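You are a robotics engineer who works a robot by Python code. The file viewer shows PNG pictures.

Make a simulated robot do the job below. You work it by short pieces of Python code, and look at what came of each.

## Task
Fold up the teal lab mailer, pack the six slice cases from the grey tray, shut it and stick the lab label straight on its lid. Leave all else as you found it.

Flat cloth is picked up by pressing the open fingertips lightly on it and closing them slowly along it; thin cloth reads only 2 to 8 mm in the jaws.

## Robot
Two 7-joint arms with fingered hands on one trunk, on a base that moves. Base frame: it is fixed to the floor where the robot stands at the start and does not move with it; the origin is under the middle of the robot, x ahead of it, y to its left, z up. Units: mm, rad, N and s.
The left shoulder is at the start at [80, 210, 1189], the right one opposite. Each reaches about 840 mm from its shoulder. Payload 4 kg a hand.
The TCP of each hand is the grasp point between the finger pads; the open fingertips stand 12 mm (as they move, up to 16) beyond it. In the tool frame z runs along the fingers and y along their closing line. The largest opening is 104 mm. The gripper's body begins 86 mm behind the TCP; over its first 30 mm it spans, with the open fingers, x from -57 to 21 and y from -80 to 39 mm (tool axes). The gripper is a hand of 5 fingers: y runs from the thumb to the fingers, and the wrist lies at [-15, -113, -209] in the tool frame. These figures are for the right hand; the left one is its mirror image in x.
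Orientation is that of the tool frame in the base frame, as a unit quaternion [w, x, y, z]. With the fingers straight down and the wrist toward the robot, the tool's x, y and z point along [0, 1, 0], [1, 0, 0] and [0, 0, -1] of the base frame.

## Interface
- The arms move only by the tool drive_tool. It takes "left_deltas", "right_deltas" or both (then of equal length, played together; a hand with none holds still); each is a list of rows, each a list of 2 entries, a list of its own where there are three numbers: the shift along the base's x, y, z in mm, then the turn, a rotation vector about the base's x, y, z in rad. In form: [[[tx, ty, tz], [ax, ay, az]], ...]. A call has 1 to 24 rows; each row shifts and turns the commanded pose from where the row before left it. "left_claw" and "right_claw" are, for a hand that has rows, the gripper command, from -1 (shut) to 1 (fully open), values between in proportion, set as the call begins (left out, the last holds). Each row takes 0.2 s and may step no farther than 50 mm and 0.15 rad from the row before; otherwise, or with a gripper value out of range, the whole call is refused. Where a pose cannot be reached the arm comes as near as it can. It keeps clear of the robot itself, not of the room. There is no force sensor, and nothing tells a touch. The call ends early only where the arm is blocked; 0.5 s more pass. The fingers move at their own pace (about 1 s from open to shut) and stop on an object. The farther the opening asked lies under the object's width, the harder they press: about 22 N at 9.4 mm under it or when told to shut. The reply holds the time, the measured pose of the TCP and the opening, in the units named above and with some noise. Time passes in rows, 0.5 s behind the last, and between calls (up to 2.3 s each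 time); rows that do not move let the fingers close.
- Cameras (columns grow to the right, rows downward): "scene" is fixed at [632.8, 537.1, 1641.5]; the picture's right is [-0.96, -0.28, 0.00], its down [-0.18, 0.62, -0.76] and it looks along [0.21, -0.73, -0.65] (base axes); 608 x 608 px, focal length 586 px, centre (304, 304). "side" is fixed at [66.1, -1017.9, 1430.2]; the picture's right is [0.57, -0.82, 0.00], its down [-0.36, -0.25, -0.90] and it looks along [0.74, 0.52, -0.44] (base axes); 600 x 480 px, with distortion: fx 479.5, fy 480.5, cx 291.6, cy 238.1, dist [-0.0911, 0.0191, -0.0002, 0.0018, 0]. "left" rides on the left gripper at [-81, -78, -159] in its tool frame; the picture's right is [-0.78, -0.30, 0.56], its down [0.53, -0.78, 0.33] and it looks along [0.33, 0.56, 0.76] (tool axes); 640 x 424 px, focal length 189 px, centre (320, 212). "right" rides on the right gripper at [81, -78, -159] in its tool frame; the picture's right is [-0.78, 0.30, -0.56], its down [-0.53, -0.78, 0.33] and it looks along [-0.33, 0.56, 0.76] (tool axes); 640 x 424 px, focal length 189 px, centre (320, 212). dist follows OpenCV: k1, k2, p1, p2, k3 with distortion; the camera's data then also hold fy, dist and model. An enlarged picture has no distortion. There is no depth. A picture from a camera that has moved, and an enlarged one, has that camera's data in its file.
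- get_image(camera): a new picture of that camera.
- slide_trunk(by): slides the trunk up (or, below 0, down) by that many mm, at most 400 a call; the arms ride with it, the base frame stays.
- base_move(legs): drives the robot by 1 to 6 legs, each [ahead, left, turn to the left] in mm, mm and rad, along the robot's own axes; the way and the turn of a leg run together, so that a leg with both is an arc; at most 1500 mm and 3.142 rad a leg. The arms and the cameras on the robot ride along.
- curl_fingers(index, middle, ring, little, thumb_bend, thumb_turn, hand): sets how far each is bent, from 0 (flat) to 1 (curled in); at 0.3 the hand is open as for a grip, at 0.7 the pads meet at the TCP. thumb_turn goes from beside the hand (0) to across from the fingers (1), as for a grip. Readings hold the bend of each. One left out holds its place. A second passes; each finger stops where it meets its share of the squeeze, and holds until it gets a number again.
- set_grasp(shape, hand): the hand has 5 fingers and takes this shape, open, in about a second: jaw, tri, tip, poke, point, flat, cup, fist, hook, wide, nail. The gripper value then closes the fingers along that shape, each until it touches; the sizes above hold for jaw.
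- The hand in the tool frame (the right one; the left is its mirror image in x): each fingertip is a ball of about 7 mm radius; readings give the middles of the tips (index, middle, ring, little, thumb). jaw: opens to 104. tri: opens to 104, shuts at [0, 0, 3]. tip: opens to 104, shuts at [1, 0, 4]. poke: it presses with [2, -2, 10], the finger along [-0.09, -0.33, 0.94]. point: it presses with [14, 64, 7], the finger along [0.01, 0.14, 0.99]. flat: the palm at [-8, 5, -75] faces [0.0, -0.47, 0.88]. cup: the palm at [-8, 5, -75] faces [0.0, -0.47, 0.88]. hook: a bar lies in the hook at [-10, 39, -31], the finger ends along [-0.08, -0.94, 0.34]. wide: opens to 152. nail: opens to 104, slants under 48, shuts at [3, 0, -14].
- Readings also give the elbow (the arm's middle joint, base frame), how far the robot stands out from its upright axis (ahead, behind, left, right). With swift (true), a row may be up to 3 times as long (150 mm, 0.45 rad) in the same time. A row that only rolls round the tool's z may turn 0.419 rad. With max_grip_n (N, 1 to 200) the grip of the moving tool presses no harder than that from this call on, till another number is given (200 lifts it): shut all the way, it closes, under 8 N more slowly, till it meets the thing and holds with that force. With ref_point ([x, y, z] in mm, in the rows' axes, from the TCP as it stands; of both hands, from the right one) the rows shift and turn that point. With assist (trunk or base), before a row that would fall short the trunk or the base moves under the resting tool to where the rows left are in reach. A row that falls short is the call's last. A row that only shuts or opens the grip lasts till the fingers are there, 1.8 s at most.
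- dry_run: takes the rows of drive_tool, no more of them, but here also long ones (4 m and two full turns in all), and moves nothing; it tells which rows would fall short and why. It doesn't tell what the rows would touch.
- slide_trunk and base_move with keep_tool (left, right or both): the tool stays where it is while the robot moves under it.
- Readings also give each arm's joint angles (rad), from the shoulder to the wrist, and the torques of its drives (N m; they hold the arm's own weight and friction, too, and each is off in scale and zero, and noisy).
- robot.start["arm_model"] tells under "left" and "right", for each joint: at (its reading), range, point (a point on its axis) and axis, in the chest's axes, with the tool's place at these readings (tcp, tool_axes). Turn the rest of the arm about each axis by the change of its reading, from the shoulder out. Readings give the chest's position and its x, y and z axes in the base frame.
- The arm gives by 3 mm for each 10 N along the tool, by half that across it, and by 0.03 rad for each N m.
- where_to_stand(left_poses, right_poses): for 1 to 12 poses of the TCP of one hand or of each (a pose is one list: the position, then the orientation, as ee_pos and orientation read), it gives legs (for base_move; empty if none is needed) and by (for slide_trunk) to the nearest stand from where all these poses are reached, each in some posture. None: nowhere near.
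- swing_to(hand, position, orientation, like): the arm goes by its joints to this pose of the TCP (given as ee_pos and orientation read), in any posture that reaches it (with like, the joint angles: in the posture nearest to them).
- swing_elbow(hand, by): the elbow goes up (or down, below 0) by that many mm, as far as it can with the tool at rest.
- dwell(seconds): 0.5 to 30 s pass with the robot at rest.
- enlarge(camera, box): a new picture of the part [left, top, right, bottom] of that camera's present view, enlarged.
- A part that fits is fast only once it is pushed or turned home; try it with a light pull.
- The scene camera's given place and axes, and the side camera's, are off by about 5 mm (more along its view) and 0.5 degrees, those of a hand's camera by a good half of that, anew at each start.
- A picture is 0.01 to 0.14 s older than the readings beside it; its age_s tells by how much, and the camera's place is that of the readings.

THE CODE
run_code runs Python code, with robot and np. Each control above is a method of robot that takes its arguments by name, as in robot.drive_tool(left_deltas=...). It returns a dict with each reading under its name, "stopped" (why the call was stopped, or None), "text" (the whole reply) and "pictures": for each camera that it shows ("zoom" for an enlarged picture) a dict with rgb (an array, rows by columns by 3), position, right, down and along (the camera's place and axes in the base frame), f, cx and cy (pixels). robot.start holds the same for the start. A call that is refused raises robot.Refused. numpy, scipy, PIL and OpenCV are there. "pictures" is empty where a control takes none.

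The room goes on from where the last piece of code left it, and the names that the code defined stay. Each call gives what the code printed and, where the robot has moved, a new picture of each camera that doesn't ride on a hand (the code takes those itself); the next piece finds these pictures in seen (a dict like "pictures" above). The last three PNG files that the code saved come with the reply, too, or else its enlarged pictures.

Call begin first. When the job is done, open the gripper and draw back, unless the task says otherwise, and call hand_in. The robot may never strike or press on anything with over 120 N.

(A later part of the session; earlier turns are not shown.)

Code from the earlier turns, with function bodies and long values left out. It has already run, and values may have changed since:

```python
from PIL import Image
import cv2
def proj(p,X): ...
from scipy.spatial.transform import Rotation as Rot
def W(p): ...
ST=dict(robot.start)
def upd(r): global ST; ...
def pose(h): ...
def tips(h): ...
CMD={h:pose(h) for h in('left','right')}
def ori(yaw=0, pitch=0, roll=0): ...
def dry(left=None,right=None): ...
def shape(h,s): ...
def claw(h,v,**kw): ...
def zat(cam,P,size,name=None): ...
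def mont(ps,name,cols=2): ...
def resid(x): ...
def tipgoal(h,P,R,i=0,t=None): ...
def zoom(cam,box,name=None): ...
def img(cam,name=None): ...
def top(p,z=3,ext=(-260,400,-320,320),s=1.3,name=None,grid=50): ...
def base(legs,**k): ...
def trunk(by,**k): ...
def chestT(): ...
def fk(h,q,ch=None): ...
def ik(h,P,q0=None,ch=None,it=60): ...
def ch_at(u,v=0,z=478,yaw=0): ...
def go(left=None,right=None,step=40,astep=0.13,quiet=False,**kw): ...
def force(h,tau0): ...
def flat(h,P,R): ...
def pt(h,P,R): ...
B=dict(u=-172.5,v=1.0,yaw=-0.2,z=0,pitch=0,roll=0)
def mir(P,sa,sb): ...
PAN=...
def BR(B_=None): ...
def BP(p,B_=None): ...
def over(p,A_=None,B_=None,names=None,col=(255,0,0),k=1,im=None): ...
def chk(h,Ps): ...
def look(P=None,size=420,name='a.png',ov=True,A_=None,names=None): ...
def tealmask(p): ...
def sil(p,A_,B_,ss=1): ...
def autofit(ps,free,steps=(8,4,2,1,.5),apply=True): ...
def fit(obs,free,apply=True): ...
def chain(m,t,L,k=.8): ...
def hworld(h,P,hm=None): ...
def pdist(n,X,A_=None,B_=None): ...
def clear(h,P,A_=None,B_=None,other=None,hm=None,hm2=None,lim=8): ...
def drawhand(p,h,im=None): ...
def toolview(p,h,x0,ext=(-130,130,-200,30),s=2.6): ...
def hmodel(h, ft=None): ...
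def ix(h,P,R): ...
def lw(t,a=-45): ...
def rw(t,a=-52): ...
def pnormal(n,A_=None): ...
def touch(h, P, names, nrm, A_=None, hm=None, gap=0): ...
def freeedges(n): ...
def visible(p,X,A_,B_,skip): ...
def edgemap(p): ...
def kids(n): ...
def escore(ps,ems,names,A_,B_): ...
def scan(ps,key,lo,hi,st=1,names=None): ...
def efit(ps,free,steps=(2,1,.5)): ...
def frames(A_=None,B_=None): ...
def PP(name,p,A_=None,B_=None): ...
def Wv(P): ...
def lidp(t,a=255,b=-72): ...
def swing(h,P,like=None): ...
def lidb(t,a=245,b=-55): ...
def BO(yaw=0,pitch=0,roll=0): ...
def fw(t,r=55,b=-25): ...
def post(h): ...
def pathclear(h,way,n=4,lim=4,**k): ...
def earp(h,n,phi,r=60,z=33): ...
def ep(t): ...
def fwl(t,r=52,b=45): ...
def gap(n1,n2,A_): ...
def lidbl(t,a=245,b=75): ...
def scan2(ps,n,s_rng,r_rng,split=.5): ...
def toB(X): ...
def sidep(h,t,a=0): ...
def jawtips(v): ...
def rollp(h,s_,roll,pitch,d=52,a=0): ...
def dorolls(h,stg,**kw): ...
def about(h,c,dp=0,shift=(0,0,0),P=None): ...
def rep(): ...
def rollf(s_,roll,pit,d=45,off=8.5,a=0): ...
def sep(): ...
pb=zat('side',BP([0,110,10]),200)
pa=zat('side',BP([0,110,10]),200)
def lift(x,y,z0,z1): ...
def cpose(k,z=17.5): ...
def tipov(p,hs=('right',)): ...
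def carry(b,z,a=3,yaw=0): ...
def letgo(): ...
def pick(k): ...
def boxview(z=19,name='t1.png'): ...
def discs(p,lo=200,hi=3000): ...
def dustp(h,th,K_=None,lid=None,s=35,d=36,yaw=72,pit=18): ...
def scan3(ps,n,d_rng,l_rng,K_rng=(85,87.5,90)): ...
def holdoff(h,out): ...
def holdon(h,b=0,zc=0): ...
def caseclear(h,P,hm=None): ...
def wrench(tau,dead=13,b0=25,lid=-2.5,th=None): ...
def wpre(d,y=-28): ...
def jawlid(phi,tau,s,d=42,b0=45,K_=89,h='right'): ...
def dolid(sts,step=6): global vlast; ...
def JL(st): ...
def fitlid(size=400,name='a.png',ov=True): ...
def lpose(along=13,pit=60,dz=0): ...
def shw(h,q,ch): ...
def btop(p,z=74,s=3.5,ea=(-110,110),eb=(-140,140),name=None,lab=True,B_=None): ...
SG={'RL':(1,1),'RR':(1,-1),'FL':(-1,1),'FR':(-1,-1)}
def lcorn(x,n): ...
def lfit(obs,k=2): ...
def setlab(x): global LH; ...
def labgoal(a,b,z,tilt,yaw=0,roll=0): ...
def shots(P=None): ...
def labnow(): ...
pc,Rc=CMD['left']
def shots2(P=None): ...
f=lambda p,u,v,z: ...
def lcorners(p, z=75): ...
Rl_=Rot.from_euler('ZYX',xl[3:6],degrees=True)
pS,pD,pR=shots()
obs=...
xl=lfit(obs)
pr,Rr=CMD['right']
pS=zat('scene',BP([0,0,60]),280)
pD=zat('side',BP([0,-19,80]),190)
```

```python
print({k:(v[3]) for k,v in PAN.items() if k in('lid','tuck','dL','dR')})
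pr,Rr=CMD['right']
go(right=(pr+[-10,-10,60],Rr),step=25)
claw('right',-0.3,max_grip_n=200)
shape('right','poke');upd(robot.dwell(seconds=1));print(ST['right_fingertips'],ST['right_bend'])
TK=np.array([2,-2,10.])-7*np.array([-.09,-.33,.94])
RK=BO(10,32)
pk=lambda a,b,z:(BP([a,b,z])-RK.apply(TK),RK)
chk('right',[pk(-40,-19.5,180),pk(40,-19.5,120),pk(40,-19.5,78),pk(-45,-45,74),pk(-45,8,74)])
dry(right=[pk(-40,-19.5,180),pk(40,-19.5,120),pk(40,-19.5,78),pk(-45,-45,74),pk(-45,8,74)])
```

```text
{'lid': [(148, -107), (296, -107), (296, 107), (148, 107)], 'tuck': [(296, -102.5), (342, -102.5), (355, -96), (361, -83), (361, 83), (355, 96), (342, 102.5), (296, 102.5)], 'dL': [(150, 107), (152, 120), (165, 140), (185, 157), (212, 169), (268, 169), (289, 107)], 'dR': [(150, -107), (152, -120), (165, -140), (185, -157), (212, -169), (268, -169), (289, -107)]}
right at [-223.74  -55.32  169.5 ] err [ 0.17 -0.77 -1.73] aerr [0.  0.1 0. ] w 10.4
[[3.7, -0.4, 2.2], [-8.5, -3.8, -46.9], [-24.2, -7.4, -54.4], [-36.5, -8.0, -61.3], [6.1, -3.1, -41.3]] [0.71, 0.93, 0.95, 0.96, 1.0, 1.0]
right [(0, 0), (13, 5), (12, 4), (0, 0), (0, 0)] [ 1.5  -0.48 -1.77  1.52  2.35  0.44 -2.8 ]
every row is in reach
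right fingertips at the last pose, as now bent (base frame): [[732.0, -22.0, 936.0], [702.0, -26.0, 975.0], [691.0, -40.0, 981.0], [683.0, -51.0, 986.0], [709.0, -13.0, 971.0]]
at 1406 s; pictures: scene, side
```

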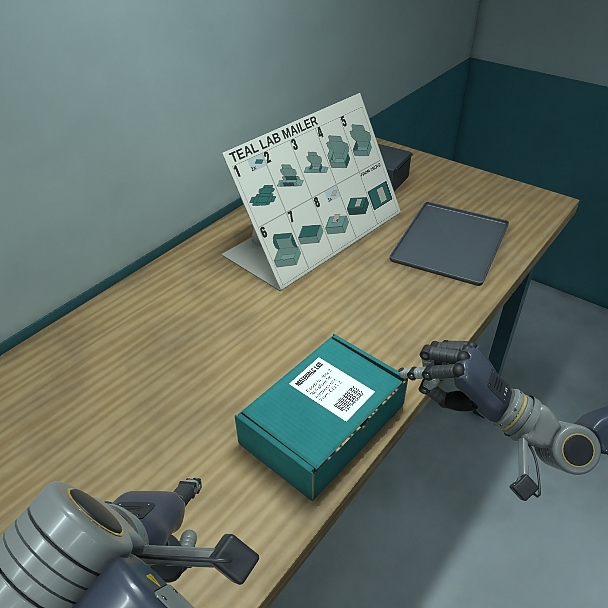

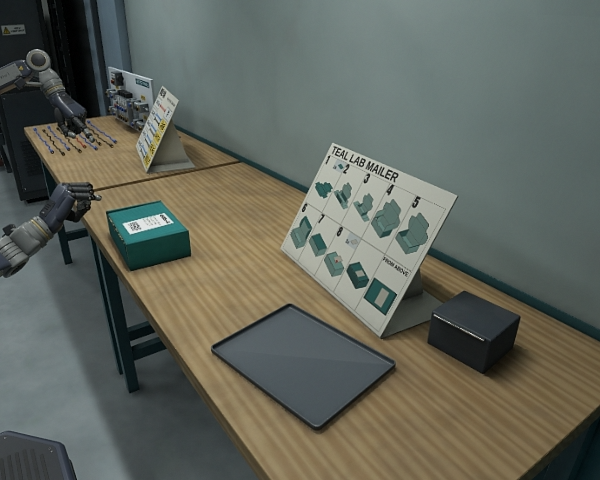

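```python
go(right=[pk(-40,-19.5,160),pk(32,-19.5,110),pk(32,-19.5,88)],step=20)
post('right')
def tz(n=2): return np.mean([upd(robot.dwell(seconds=.5))['right_joint torques'] for _ in range(n)],0)
tau0=tz();print(toB(tips('right')[0]))
go(right=pk(32,-19.5,77.5),step=4)
print(toB(tips('right')[0]),force('right',tau0).round(1),ST['right_bend'])
pS=zat('scene',BP([0,0,60]),280);pD=zat('side',BP([0,-19,80]),190)
upd(robot.dwell(seconds=.5));print(toB(tips('right')[0]),force('right',tau0).round(1))
go(right=pk(32,-19.5,92),step=8)
pS2=zat('scene',BP([0,0,60]),280)
btop(pS2,z=74,name='a.png');Image.fromarray(pD['rgb']).resize((1200,958),Image.LANCZOS).save('b.png')
```

```text
right at [-78.2  -41.89  90.7 ] err [ 1.36  0.92 -0.04] aerr [-0.1  0.   0.2] w 0.3
right [0.234, 0.534, -1.066, 1.389, 2.646, 0.812, -2.08] elbow [-484.44 -300.7   166.1 ] chest [-695.74  -38.92  429.5 ]
[ 33.6  -18.41  89.21]
right at [-78.34 -42.91  81.3 ] err [ 1.22 -0.1   1.06] aerr [-0.1  0.   0.2] w 0.3
[ 33.7  -19.36  79.61] [-0.  -0.2  1.2] [0.71, 0.93, 0.95, 0.96, 1.0, 1.0]
[ 34.52 -20.09  79.3 ] [-1.3 -0.2  1.8]
right at [-79.13 -43.64  95.7 ] err [ 0.43 -0.83  0.96] aerr [ 0.  -0.   0.1] w 0.3
at 1413 s; pictures: scene, side, a.png, b.png
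```

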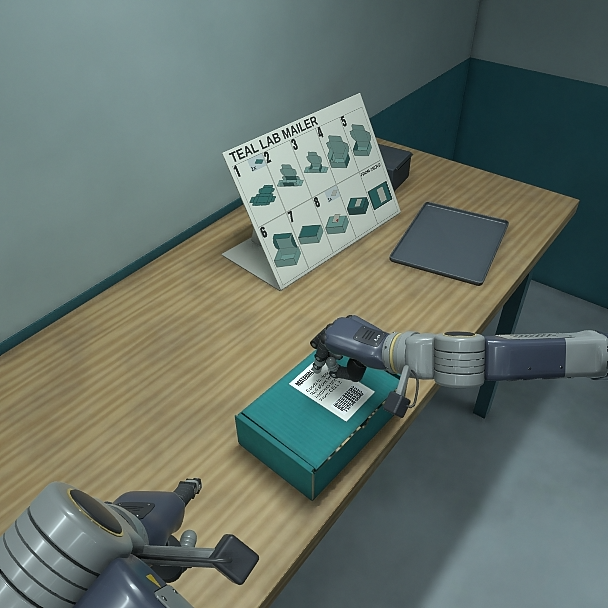

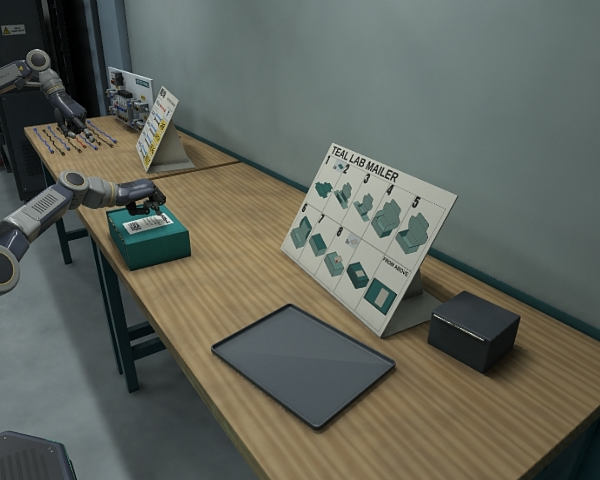

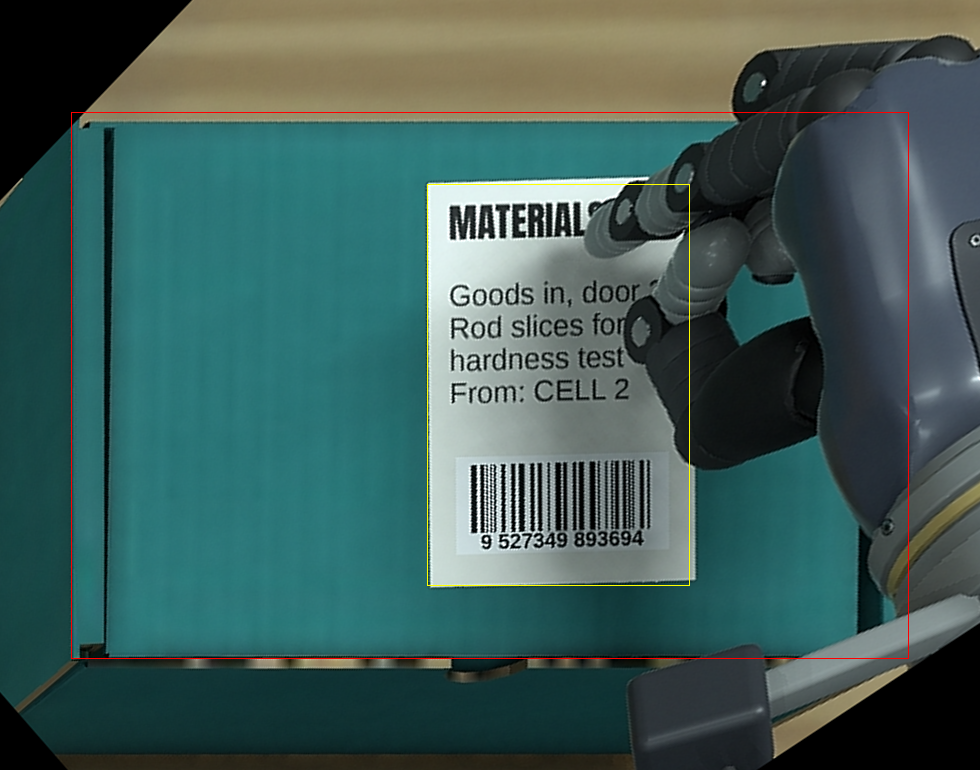

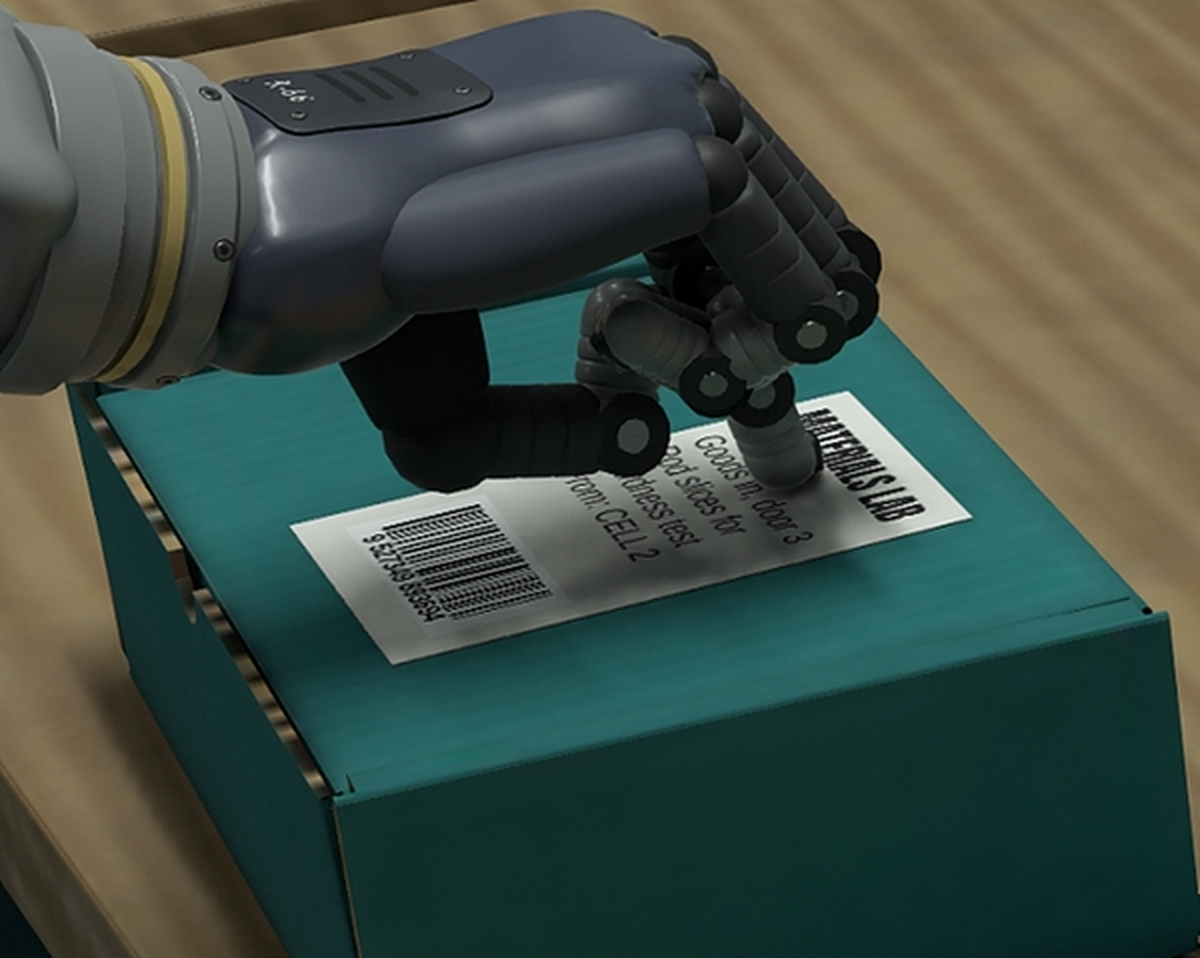

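```python
def press(a,b,z0,Fmax=7,zmin=68,dz=1.2,shot=False):
    go(right=pk(a,b,89),step=25,quiet=True)
    go(right=pk(a,b,85),step=4,quiet=True)
    t0=np.array(ST['right_joint torques']);t0=(t0+tz(1))/2
    z=z0;log=[]
    while True:
        go(right=pk(a,b,z),step=4,quiet=True)
        F=force('right',t0);log.append((round(z,1),round(toB(tips('right')[0])[2],1),round(float(F[2]),1)))
        if F[2]>=Fmax or z<=zmin: break
        z-=dz
    upd(robot.dwell(seconds=.5));print((a,b),[(float(x),float(y),f) for x,y,f in log],force('right',t0).round(1))
    out=zat('side',BP([0,-19,70]),200) if shot else None
    go(right=pk(a,b,89),step=6,quiet=True)
    return out
pD=press(32,-19.5,77,shot=True)
pS2=zat('scene',BP([0,0,60]),280)
btop(pS2,z=74,name='a.png');Image.fromarray(pD['rgb']).resize((1200,958),Image.LANCZOS).save('b.png')
```

```text
(32, -19.5) [(77.0, 78.3, -1.8), (75.8, 78.7, 2.0), (74.6, 78.5, 2.2), (73.4, 79.0, 5.1), (72.2, 78.4, 7.4)] [1.7 0.8 6. ]
at 1420 s; pictures: scene, side, a.png, b.png
```

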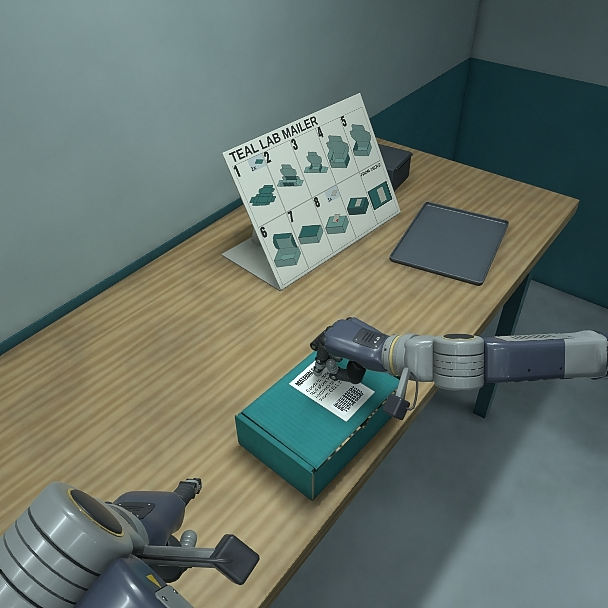

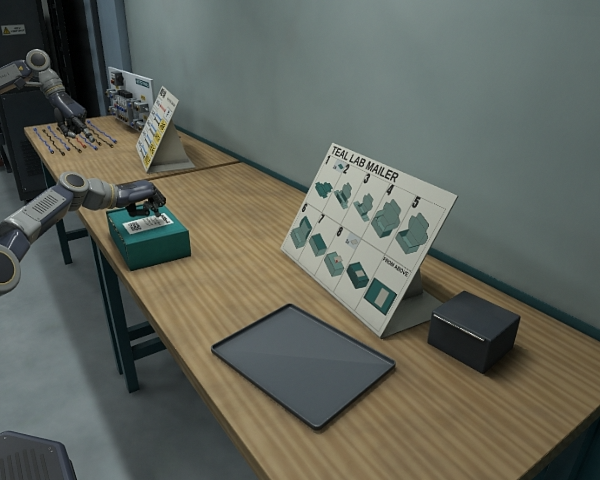

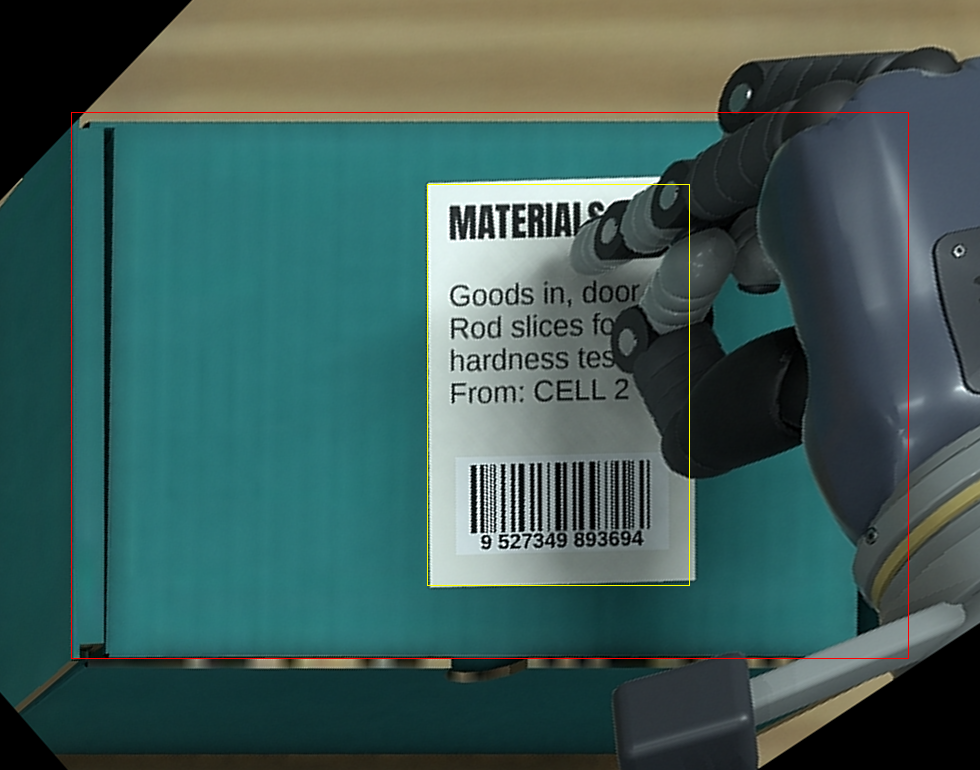

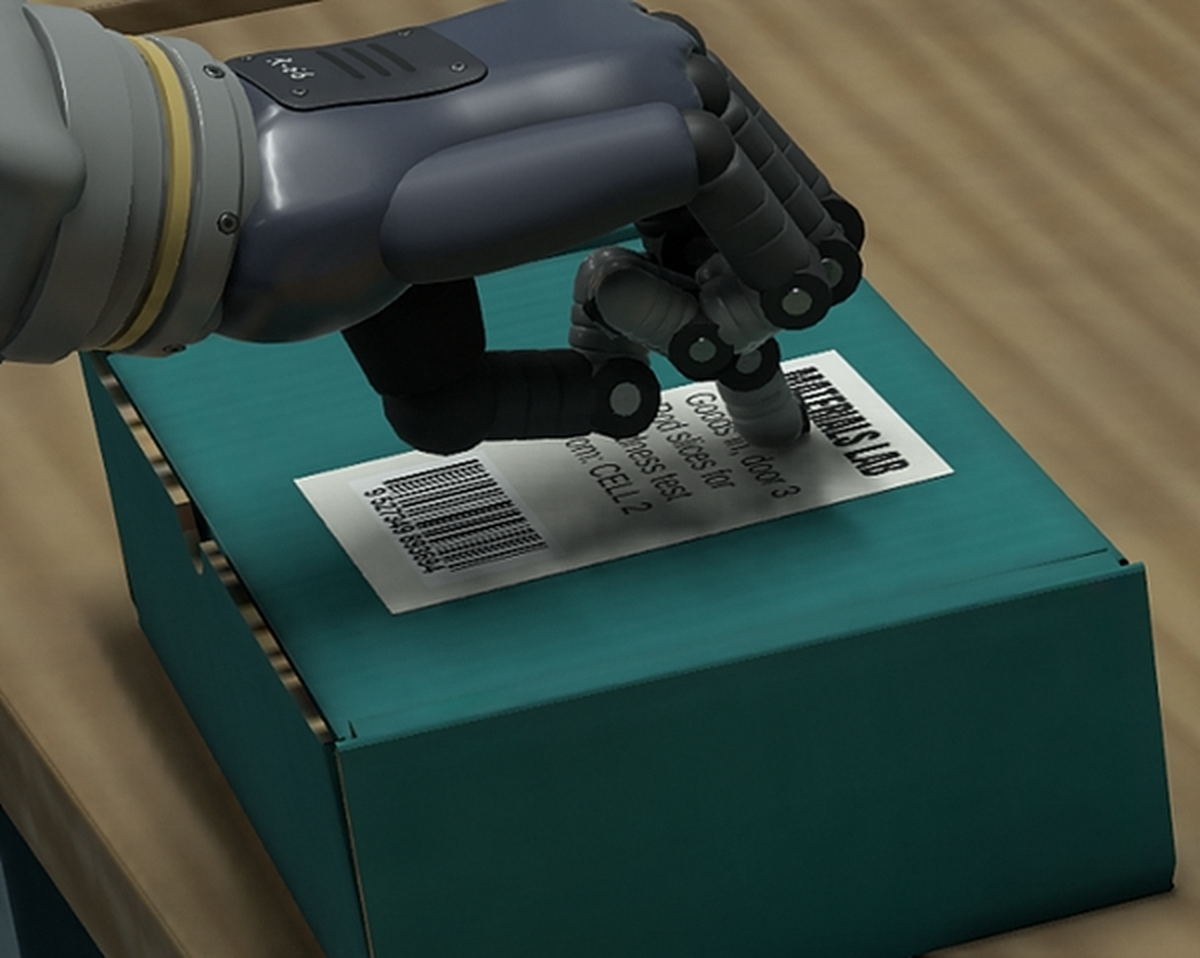

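```python
p1=press(0,-19.5,75,shot=True,zmin=67)
p2=press(-40,-19.5,75,Fmax=6,shot=True,zmin=66)
pS2=zat('scene',BP([0,0,60]),280);p3=zat('side',BP([0,-19,70]),200)
mont([p1['rgb'],p2['rgb'],p3['rgb'],btop(pS2,z=74,s=2.2)],'a.png')
```

```text
(0, -19.5) [(75.0, 76.6, 3.0), (73.8, 76.4, 5.3), (72.6, 77.1, 6.8), (71.4, 76.9, 6.8), (70.2, 78.5, 8.7)] [-0.9 -0.3  9.4]
(-40, -19.5) [(75.0, 76.1, 0.8), (73.8, 75.8, 1.0), (72.6, 75.2, 3.4), (71.4, 75.1, 5.4), (70.2, 74.8, 6.0)] [2.8 2.7 6.1]
at 1433 s; pictures: scene, side, a.png
```

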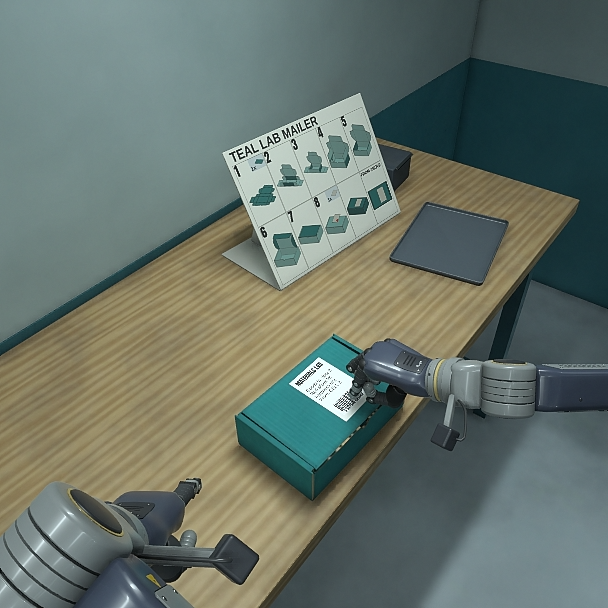

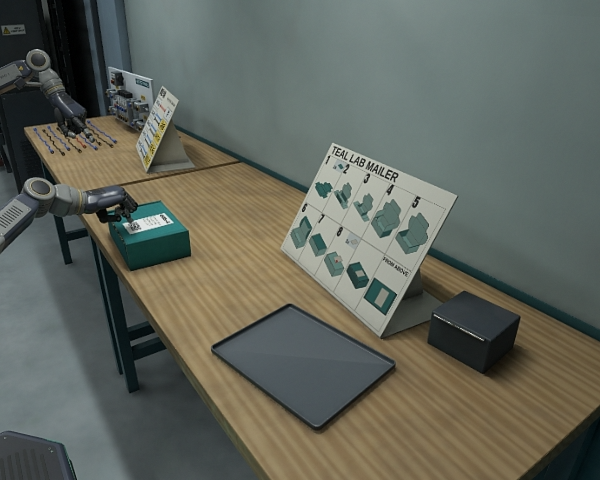

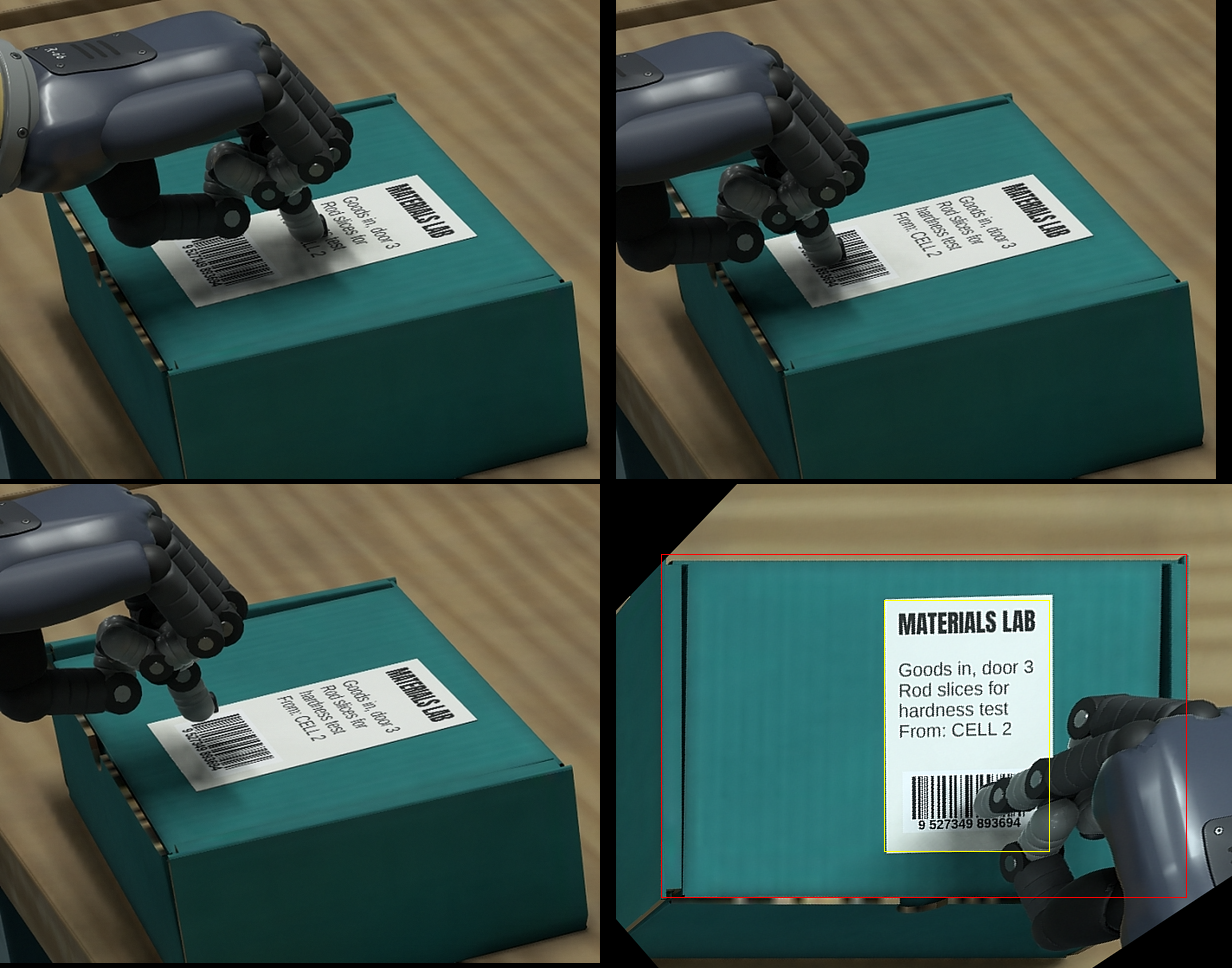

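```python
for a,b in [(-44,6),(0,7),(45,7),(45,-46),(0,-46),(-44,-46)]:
    z0=73.6+a*0.04
    press(a,b,z0,Fmax=6.5,zmin=z0-4.5)
go(right=pk(-70,-90,150),step=25)
pS2=zat('scene',BP([0,0,60]),280);p3=zat('side',BP([0,-19,70]),200)
btop(pS2,z=74,name='a.png');Image.fromarray(p3['rgb']).resize((1200,958),Image.LANCZOS).save('b.png')
```

```text
(-44, 6) [(71.8, 74.9, 5.2), (70.6, 74.9, 7.3)] [-0.1  0.8  6.1]
(0, 7) [(73.6, 76.0, 5.2), (72.4, 76.4, 4.5), (71.2, 76.3, 8.2)] [0.2 0.2 7.7]
(45, 7) [(75.4, 77.8, 4.7), (74.2, 78.9, 3.6), (73.0, 78.1, 5.4), (71.8, 77.7, 6.2), (70.6, 78.5, 9.2)] [2.9 2.5 7.5]
(45, -46) [(75.4, 78.1, 3.9), (74.2, 77.7, 6.2), (73.0, 77.7, 8.0)] [-4.  -1.2  7.2]
(0, -46) [(73.6, 78.4, 5.2), (72.4, 78.7, 7.7)] [-2.  -1.1  6.7]
(-44, -46) [(71.8, 75.3, 5.2), (70.6, 75.2, 5.6), (69.4, 75.7, 7.9)] [-1.5 -0.1  7.5]
right at [-185.54 -107.71  155.2 ] err [ 0.24 -0.94  2.46] aerr [-0.1 -0.1  0.1] w 0.3
at 1468 s; pictures: scene, side, a.png, b.png
```

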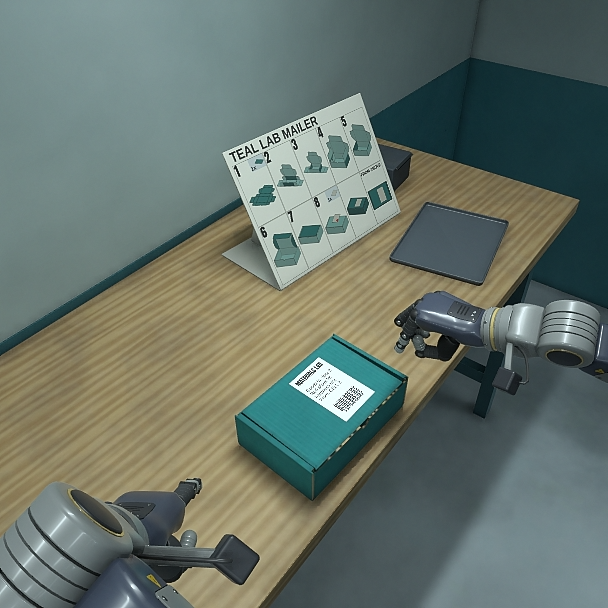

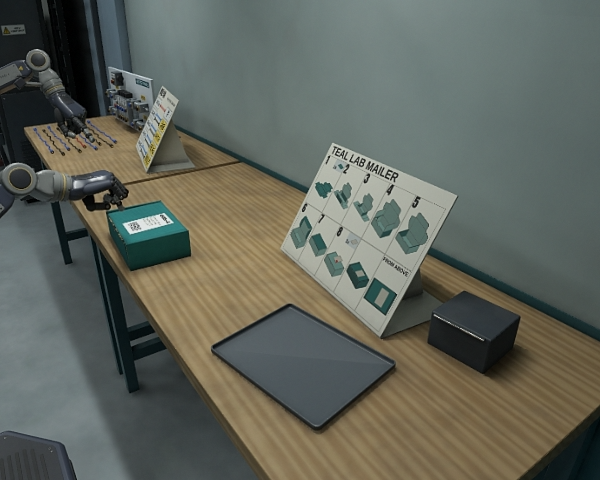

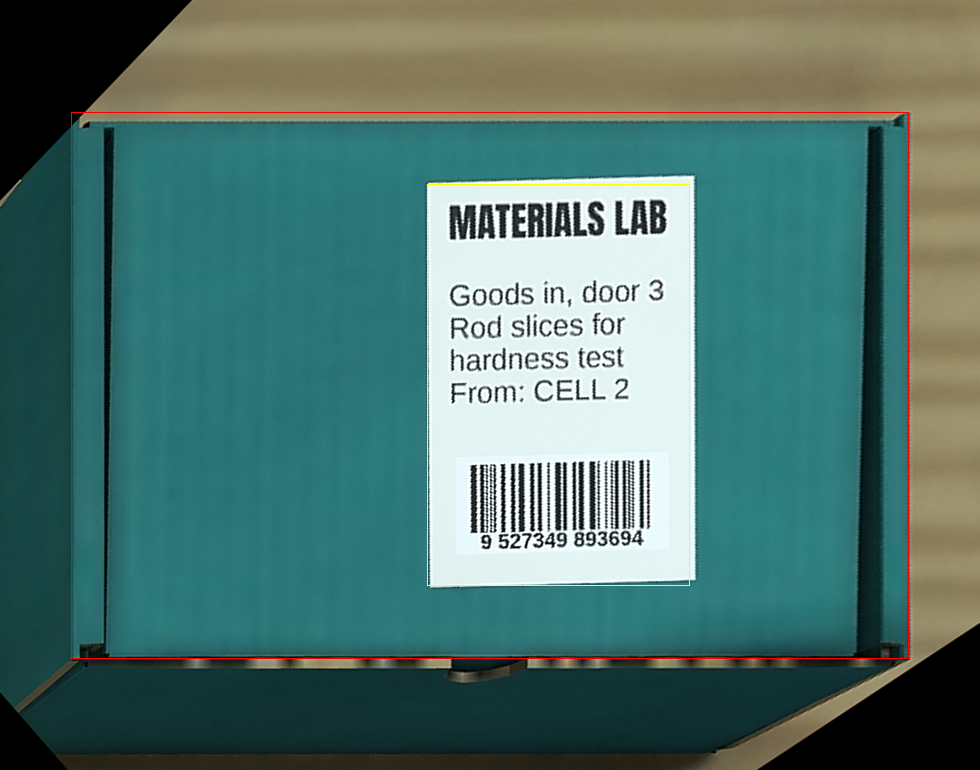

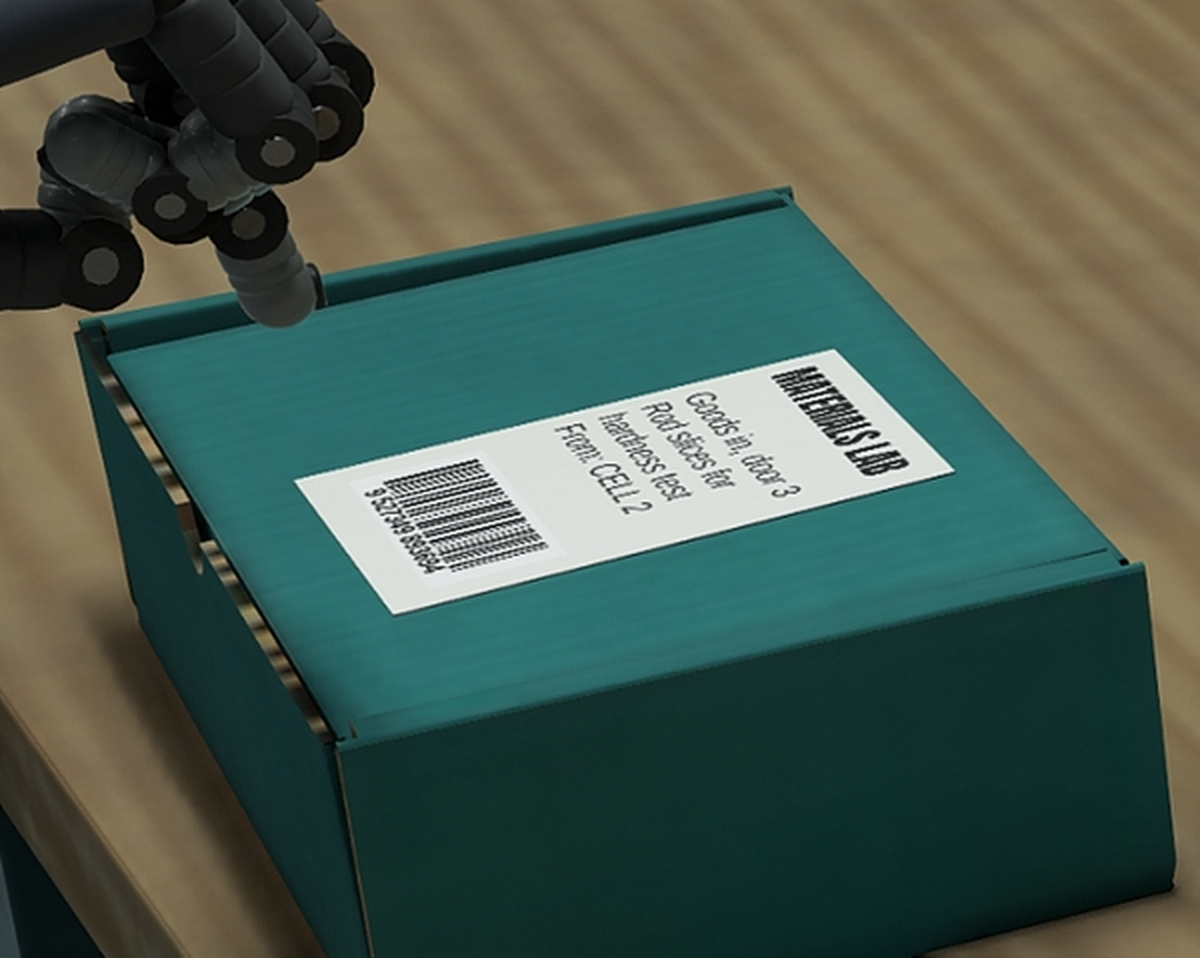

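```python
def lmeas():
    p=zat('scene',BP([0,0,60]),280);im=np.array(btop(p,z=73,s=5,lab=False));g=im.astype(int)
    m=((g.min(2)>150)).astype(np.uint8);m=cv2.morphologyEx(m,cv2.MORPH_CLOSE,np.ones((25,25)))
    c=max(cv2.findContours(m,cv2.RETR_EXTERNAL,cv2.CHAIN_APPROX_NONE)[0],key=cv2.contourArea);(x,y),(w,h),an=cv2.minAreaRect(c)
    print('label centre a,b',round(110-y/5,1),round(140-x/5,1),'size',round(w/5,1),round(h/5,1),'angle',round(an,1));return p
p0=lmeas()
go(right=[pk(-10,-19.5,100),pk(-10,-19.5,85)],step=25,quiet=True)
t0=tz(1)
go(right=pk(-10,-19.5,74),step=4,quiet=True);print(force('right',t0).round(1),toB(tips('right')[0]))
go(right=pk(4,-19.5,74.4),step=2,quiet=True);print(force('right',t0).round(1),toB(tips('right')[0]))
go(right=[pk(4,-19.5,95),pk(-70,-90,150)],step=20)
p1=lmeas()
mont([btop(p0,s=2.2),btop(p1,s=2.2)],'a.png')
```

```text
label centre a,b 1.7 -21.1 size 117.0 76.4 angle 89.6
[0.5 0.6 2.7] [ -9.49 -19.58  76.17]
[-4.2 -1.   8. ] [ -0.15 -19.22  76.88]
right at [-184.28 -107.66  152.6 ] err [ 1.51 -0.89 -0.14] aerr [-0.  -0.   0.2] w 0.3
label centre a,b 1.7 -21.1 size 117.0 76.4 angle 89.6
at 1476 s; pictures: scene, side, a.png
```

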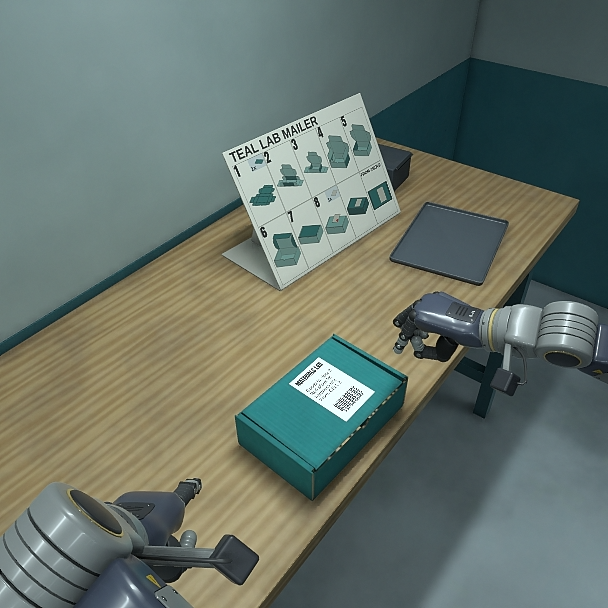

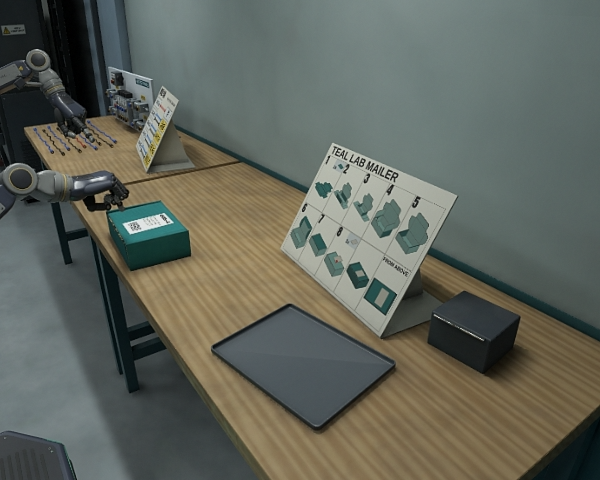

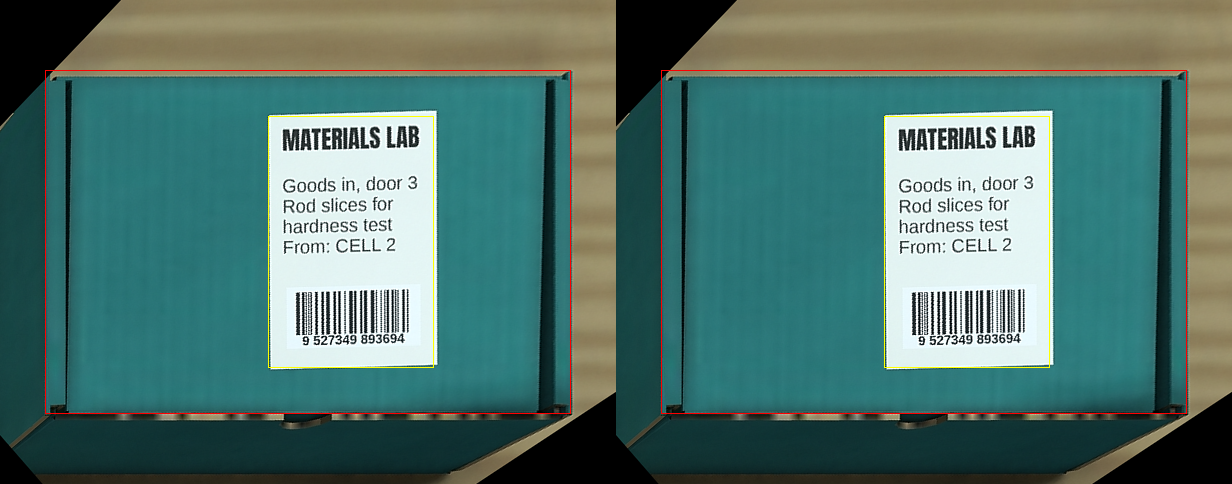

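```python
pr,Rr=CMD['right']
go(right=(pr+[-20,-130,80],ori(10,35)),step=30)
for h in ('left','right'): shape(h,'jaw')
upd(robot.drive_tool(left_deltas=[[[0,0,0],[0,0,0]]],right_deltas=[[[0,0,0],[0,0,0]]],left_claw=1,right_claw=1))
base([[-150,0,0]])
upd(robot.dwell(seconds=8))
print(pose('left')[0],pose('right')[0],ST['left_gripper_width'],ST['right_gripper_width'])
p1=lmeas()
pa=zat('scene',BP([0,0,40]),330);pb=zat('side',BP([0,0,40]),240);pc=zat('side',[60,-680,60],560);pd=zat('right',BP([0,0,40]),330)
mont([pa['rgb'],pb['rgb'],pc['rgb'],pd['rgb']],'a.png')
try:
    mont([robot.start['pictures']['scene']['rgb'],img('scene')['rgb'],robot.start['pictures']['side']['rgb'],img('side')['rgb']],'b.png')
except Exception as e: print(e)
```

```text
['right hand out of reach, approached as far as the arm can: row 2 (row 2: joint 5 at its end (1 is at the shoulder); short by 7.0 mm and 0.0 rad)']
{'right': array([-189.2 , -143.39,  173.7 ])}
Traceback (most recent call last):
  File "code201", line 2, in <module>
    go(right=(pr+[-20,-130,80],ori(10,35)),step=30)
    ~~^^^^^^^^^^^^^^^^^^^^^^^^^^^^^^^^^^^^^^^^^^^^^
  File "code20", line 10, in go
    print({h:pose(h)[0] for h in seq}); raise RuntimeError('stopped')
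                                        ^^^^^^^^^^^^^^^^^^^^^^^^^^^^^
RuntimeError: stopped
at 1477 s; pictures: scene, side
```

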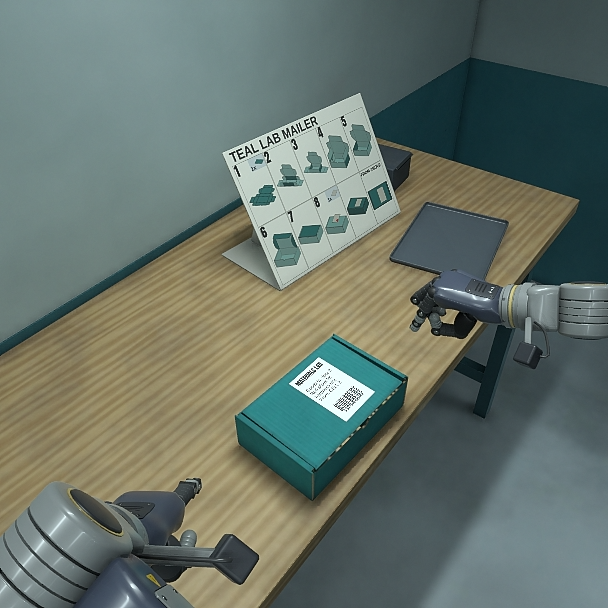

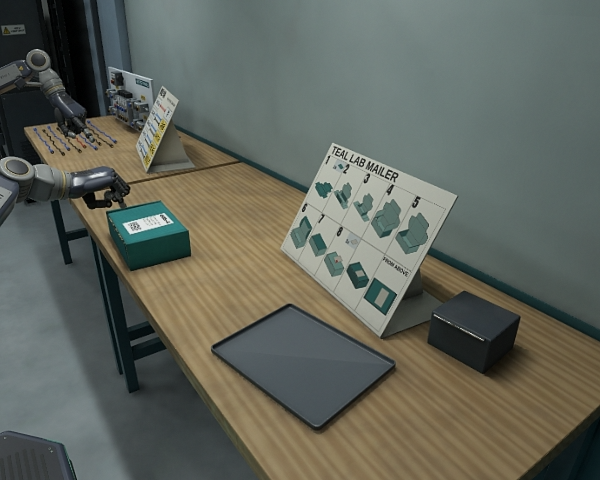

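```python
trunk(60)
base([[-150,0,0]])
for h in ('left','right'): shape(h,'jaw')
upd(robot.drive_tool(left_deltas=[[[0,0,0],[0,0,0]]],right_deltas=[[[0,0,0],[0,0,0]]],left_claw=1,right_claw=1))
upd(robot.dwell(seconds=8))
print(pose('left')[0],pose('right')[0],ST['left_gripper_width'],ST['right_gripper_width'])
p1=lmeas()
pa=zat('scene',BP([0,0,40]),330);pb=zat('side',BP([0,0,40]),240);pc=zat('side',[60,-680,60],560);pd=zat('right',BP([0,0,40]),330)
mont([pa['rgb'],pb['rgb'],pc['rgb'],pd['rgb']],'a.png')
try:
    mont([robot.start['pictures']['scene']['rgb'],img('scene')['rgb'],robot.start['pictures']['side']['rgb'],img('side')['rgb']],'b.png')
except Exception as e: print(e)
```

```text
chest z 1347.4
robot [-848.98  -37.63] -0.0930478646283807
[-353.23  364.77  280.1 ] [-341.77 -142.17  235.2 ] 95.8 96.4
label centre a,b 1.7 -21.1 size 117.0 76.4 angle 89.6
at 1494 s; pictures: scene, side, a.png, b.png
```

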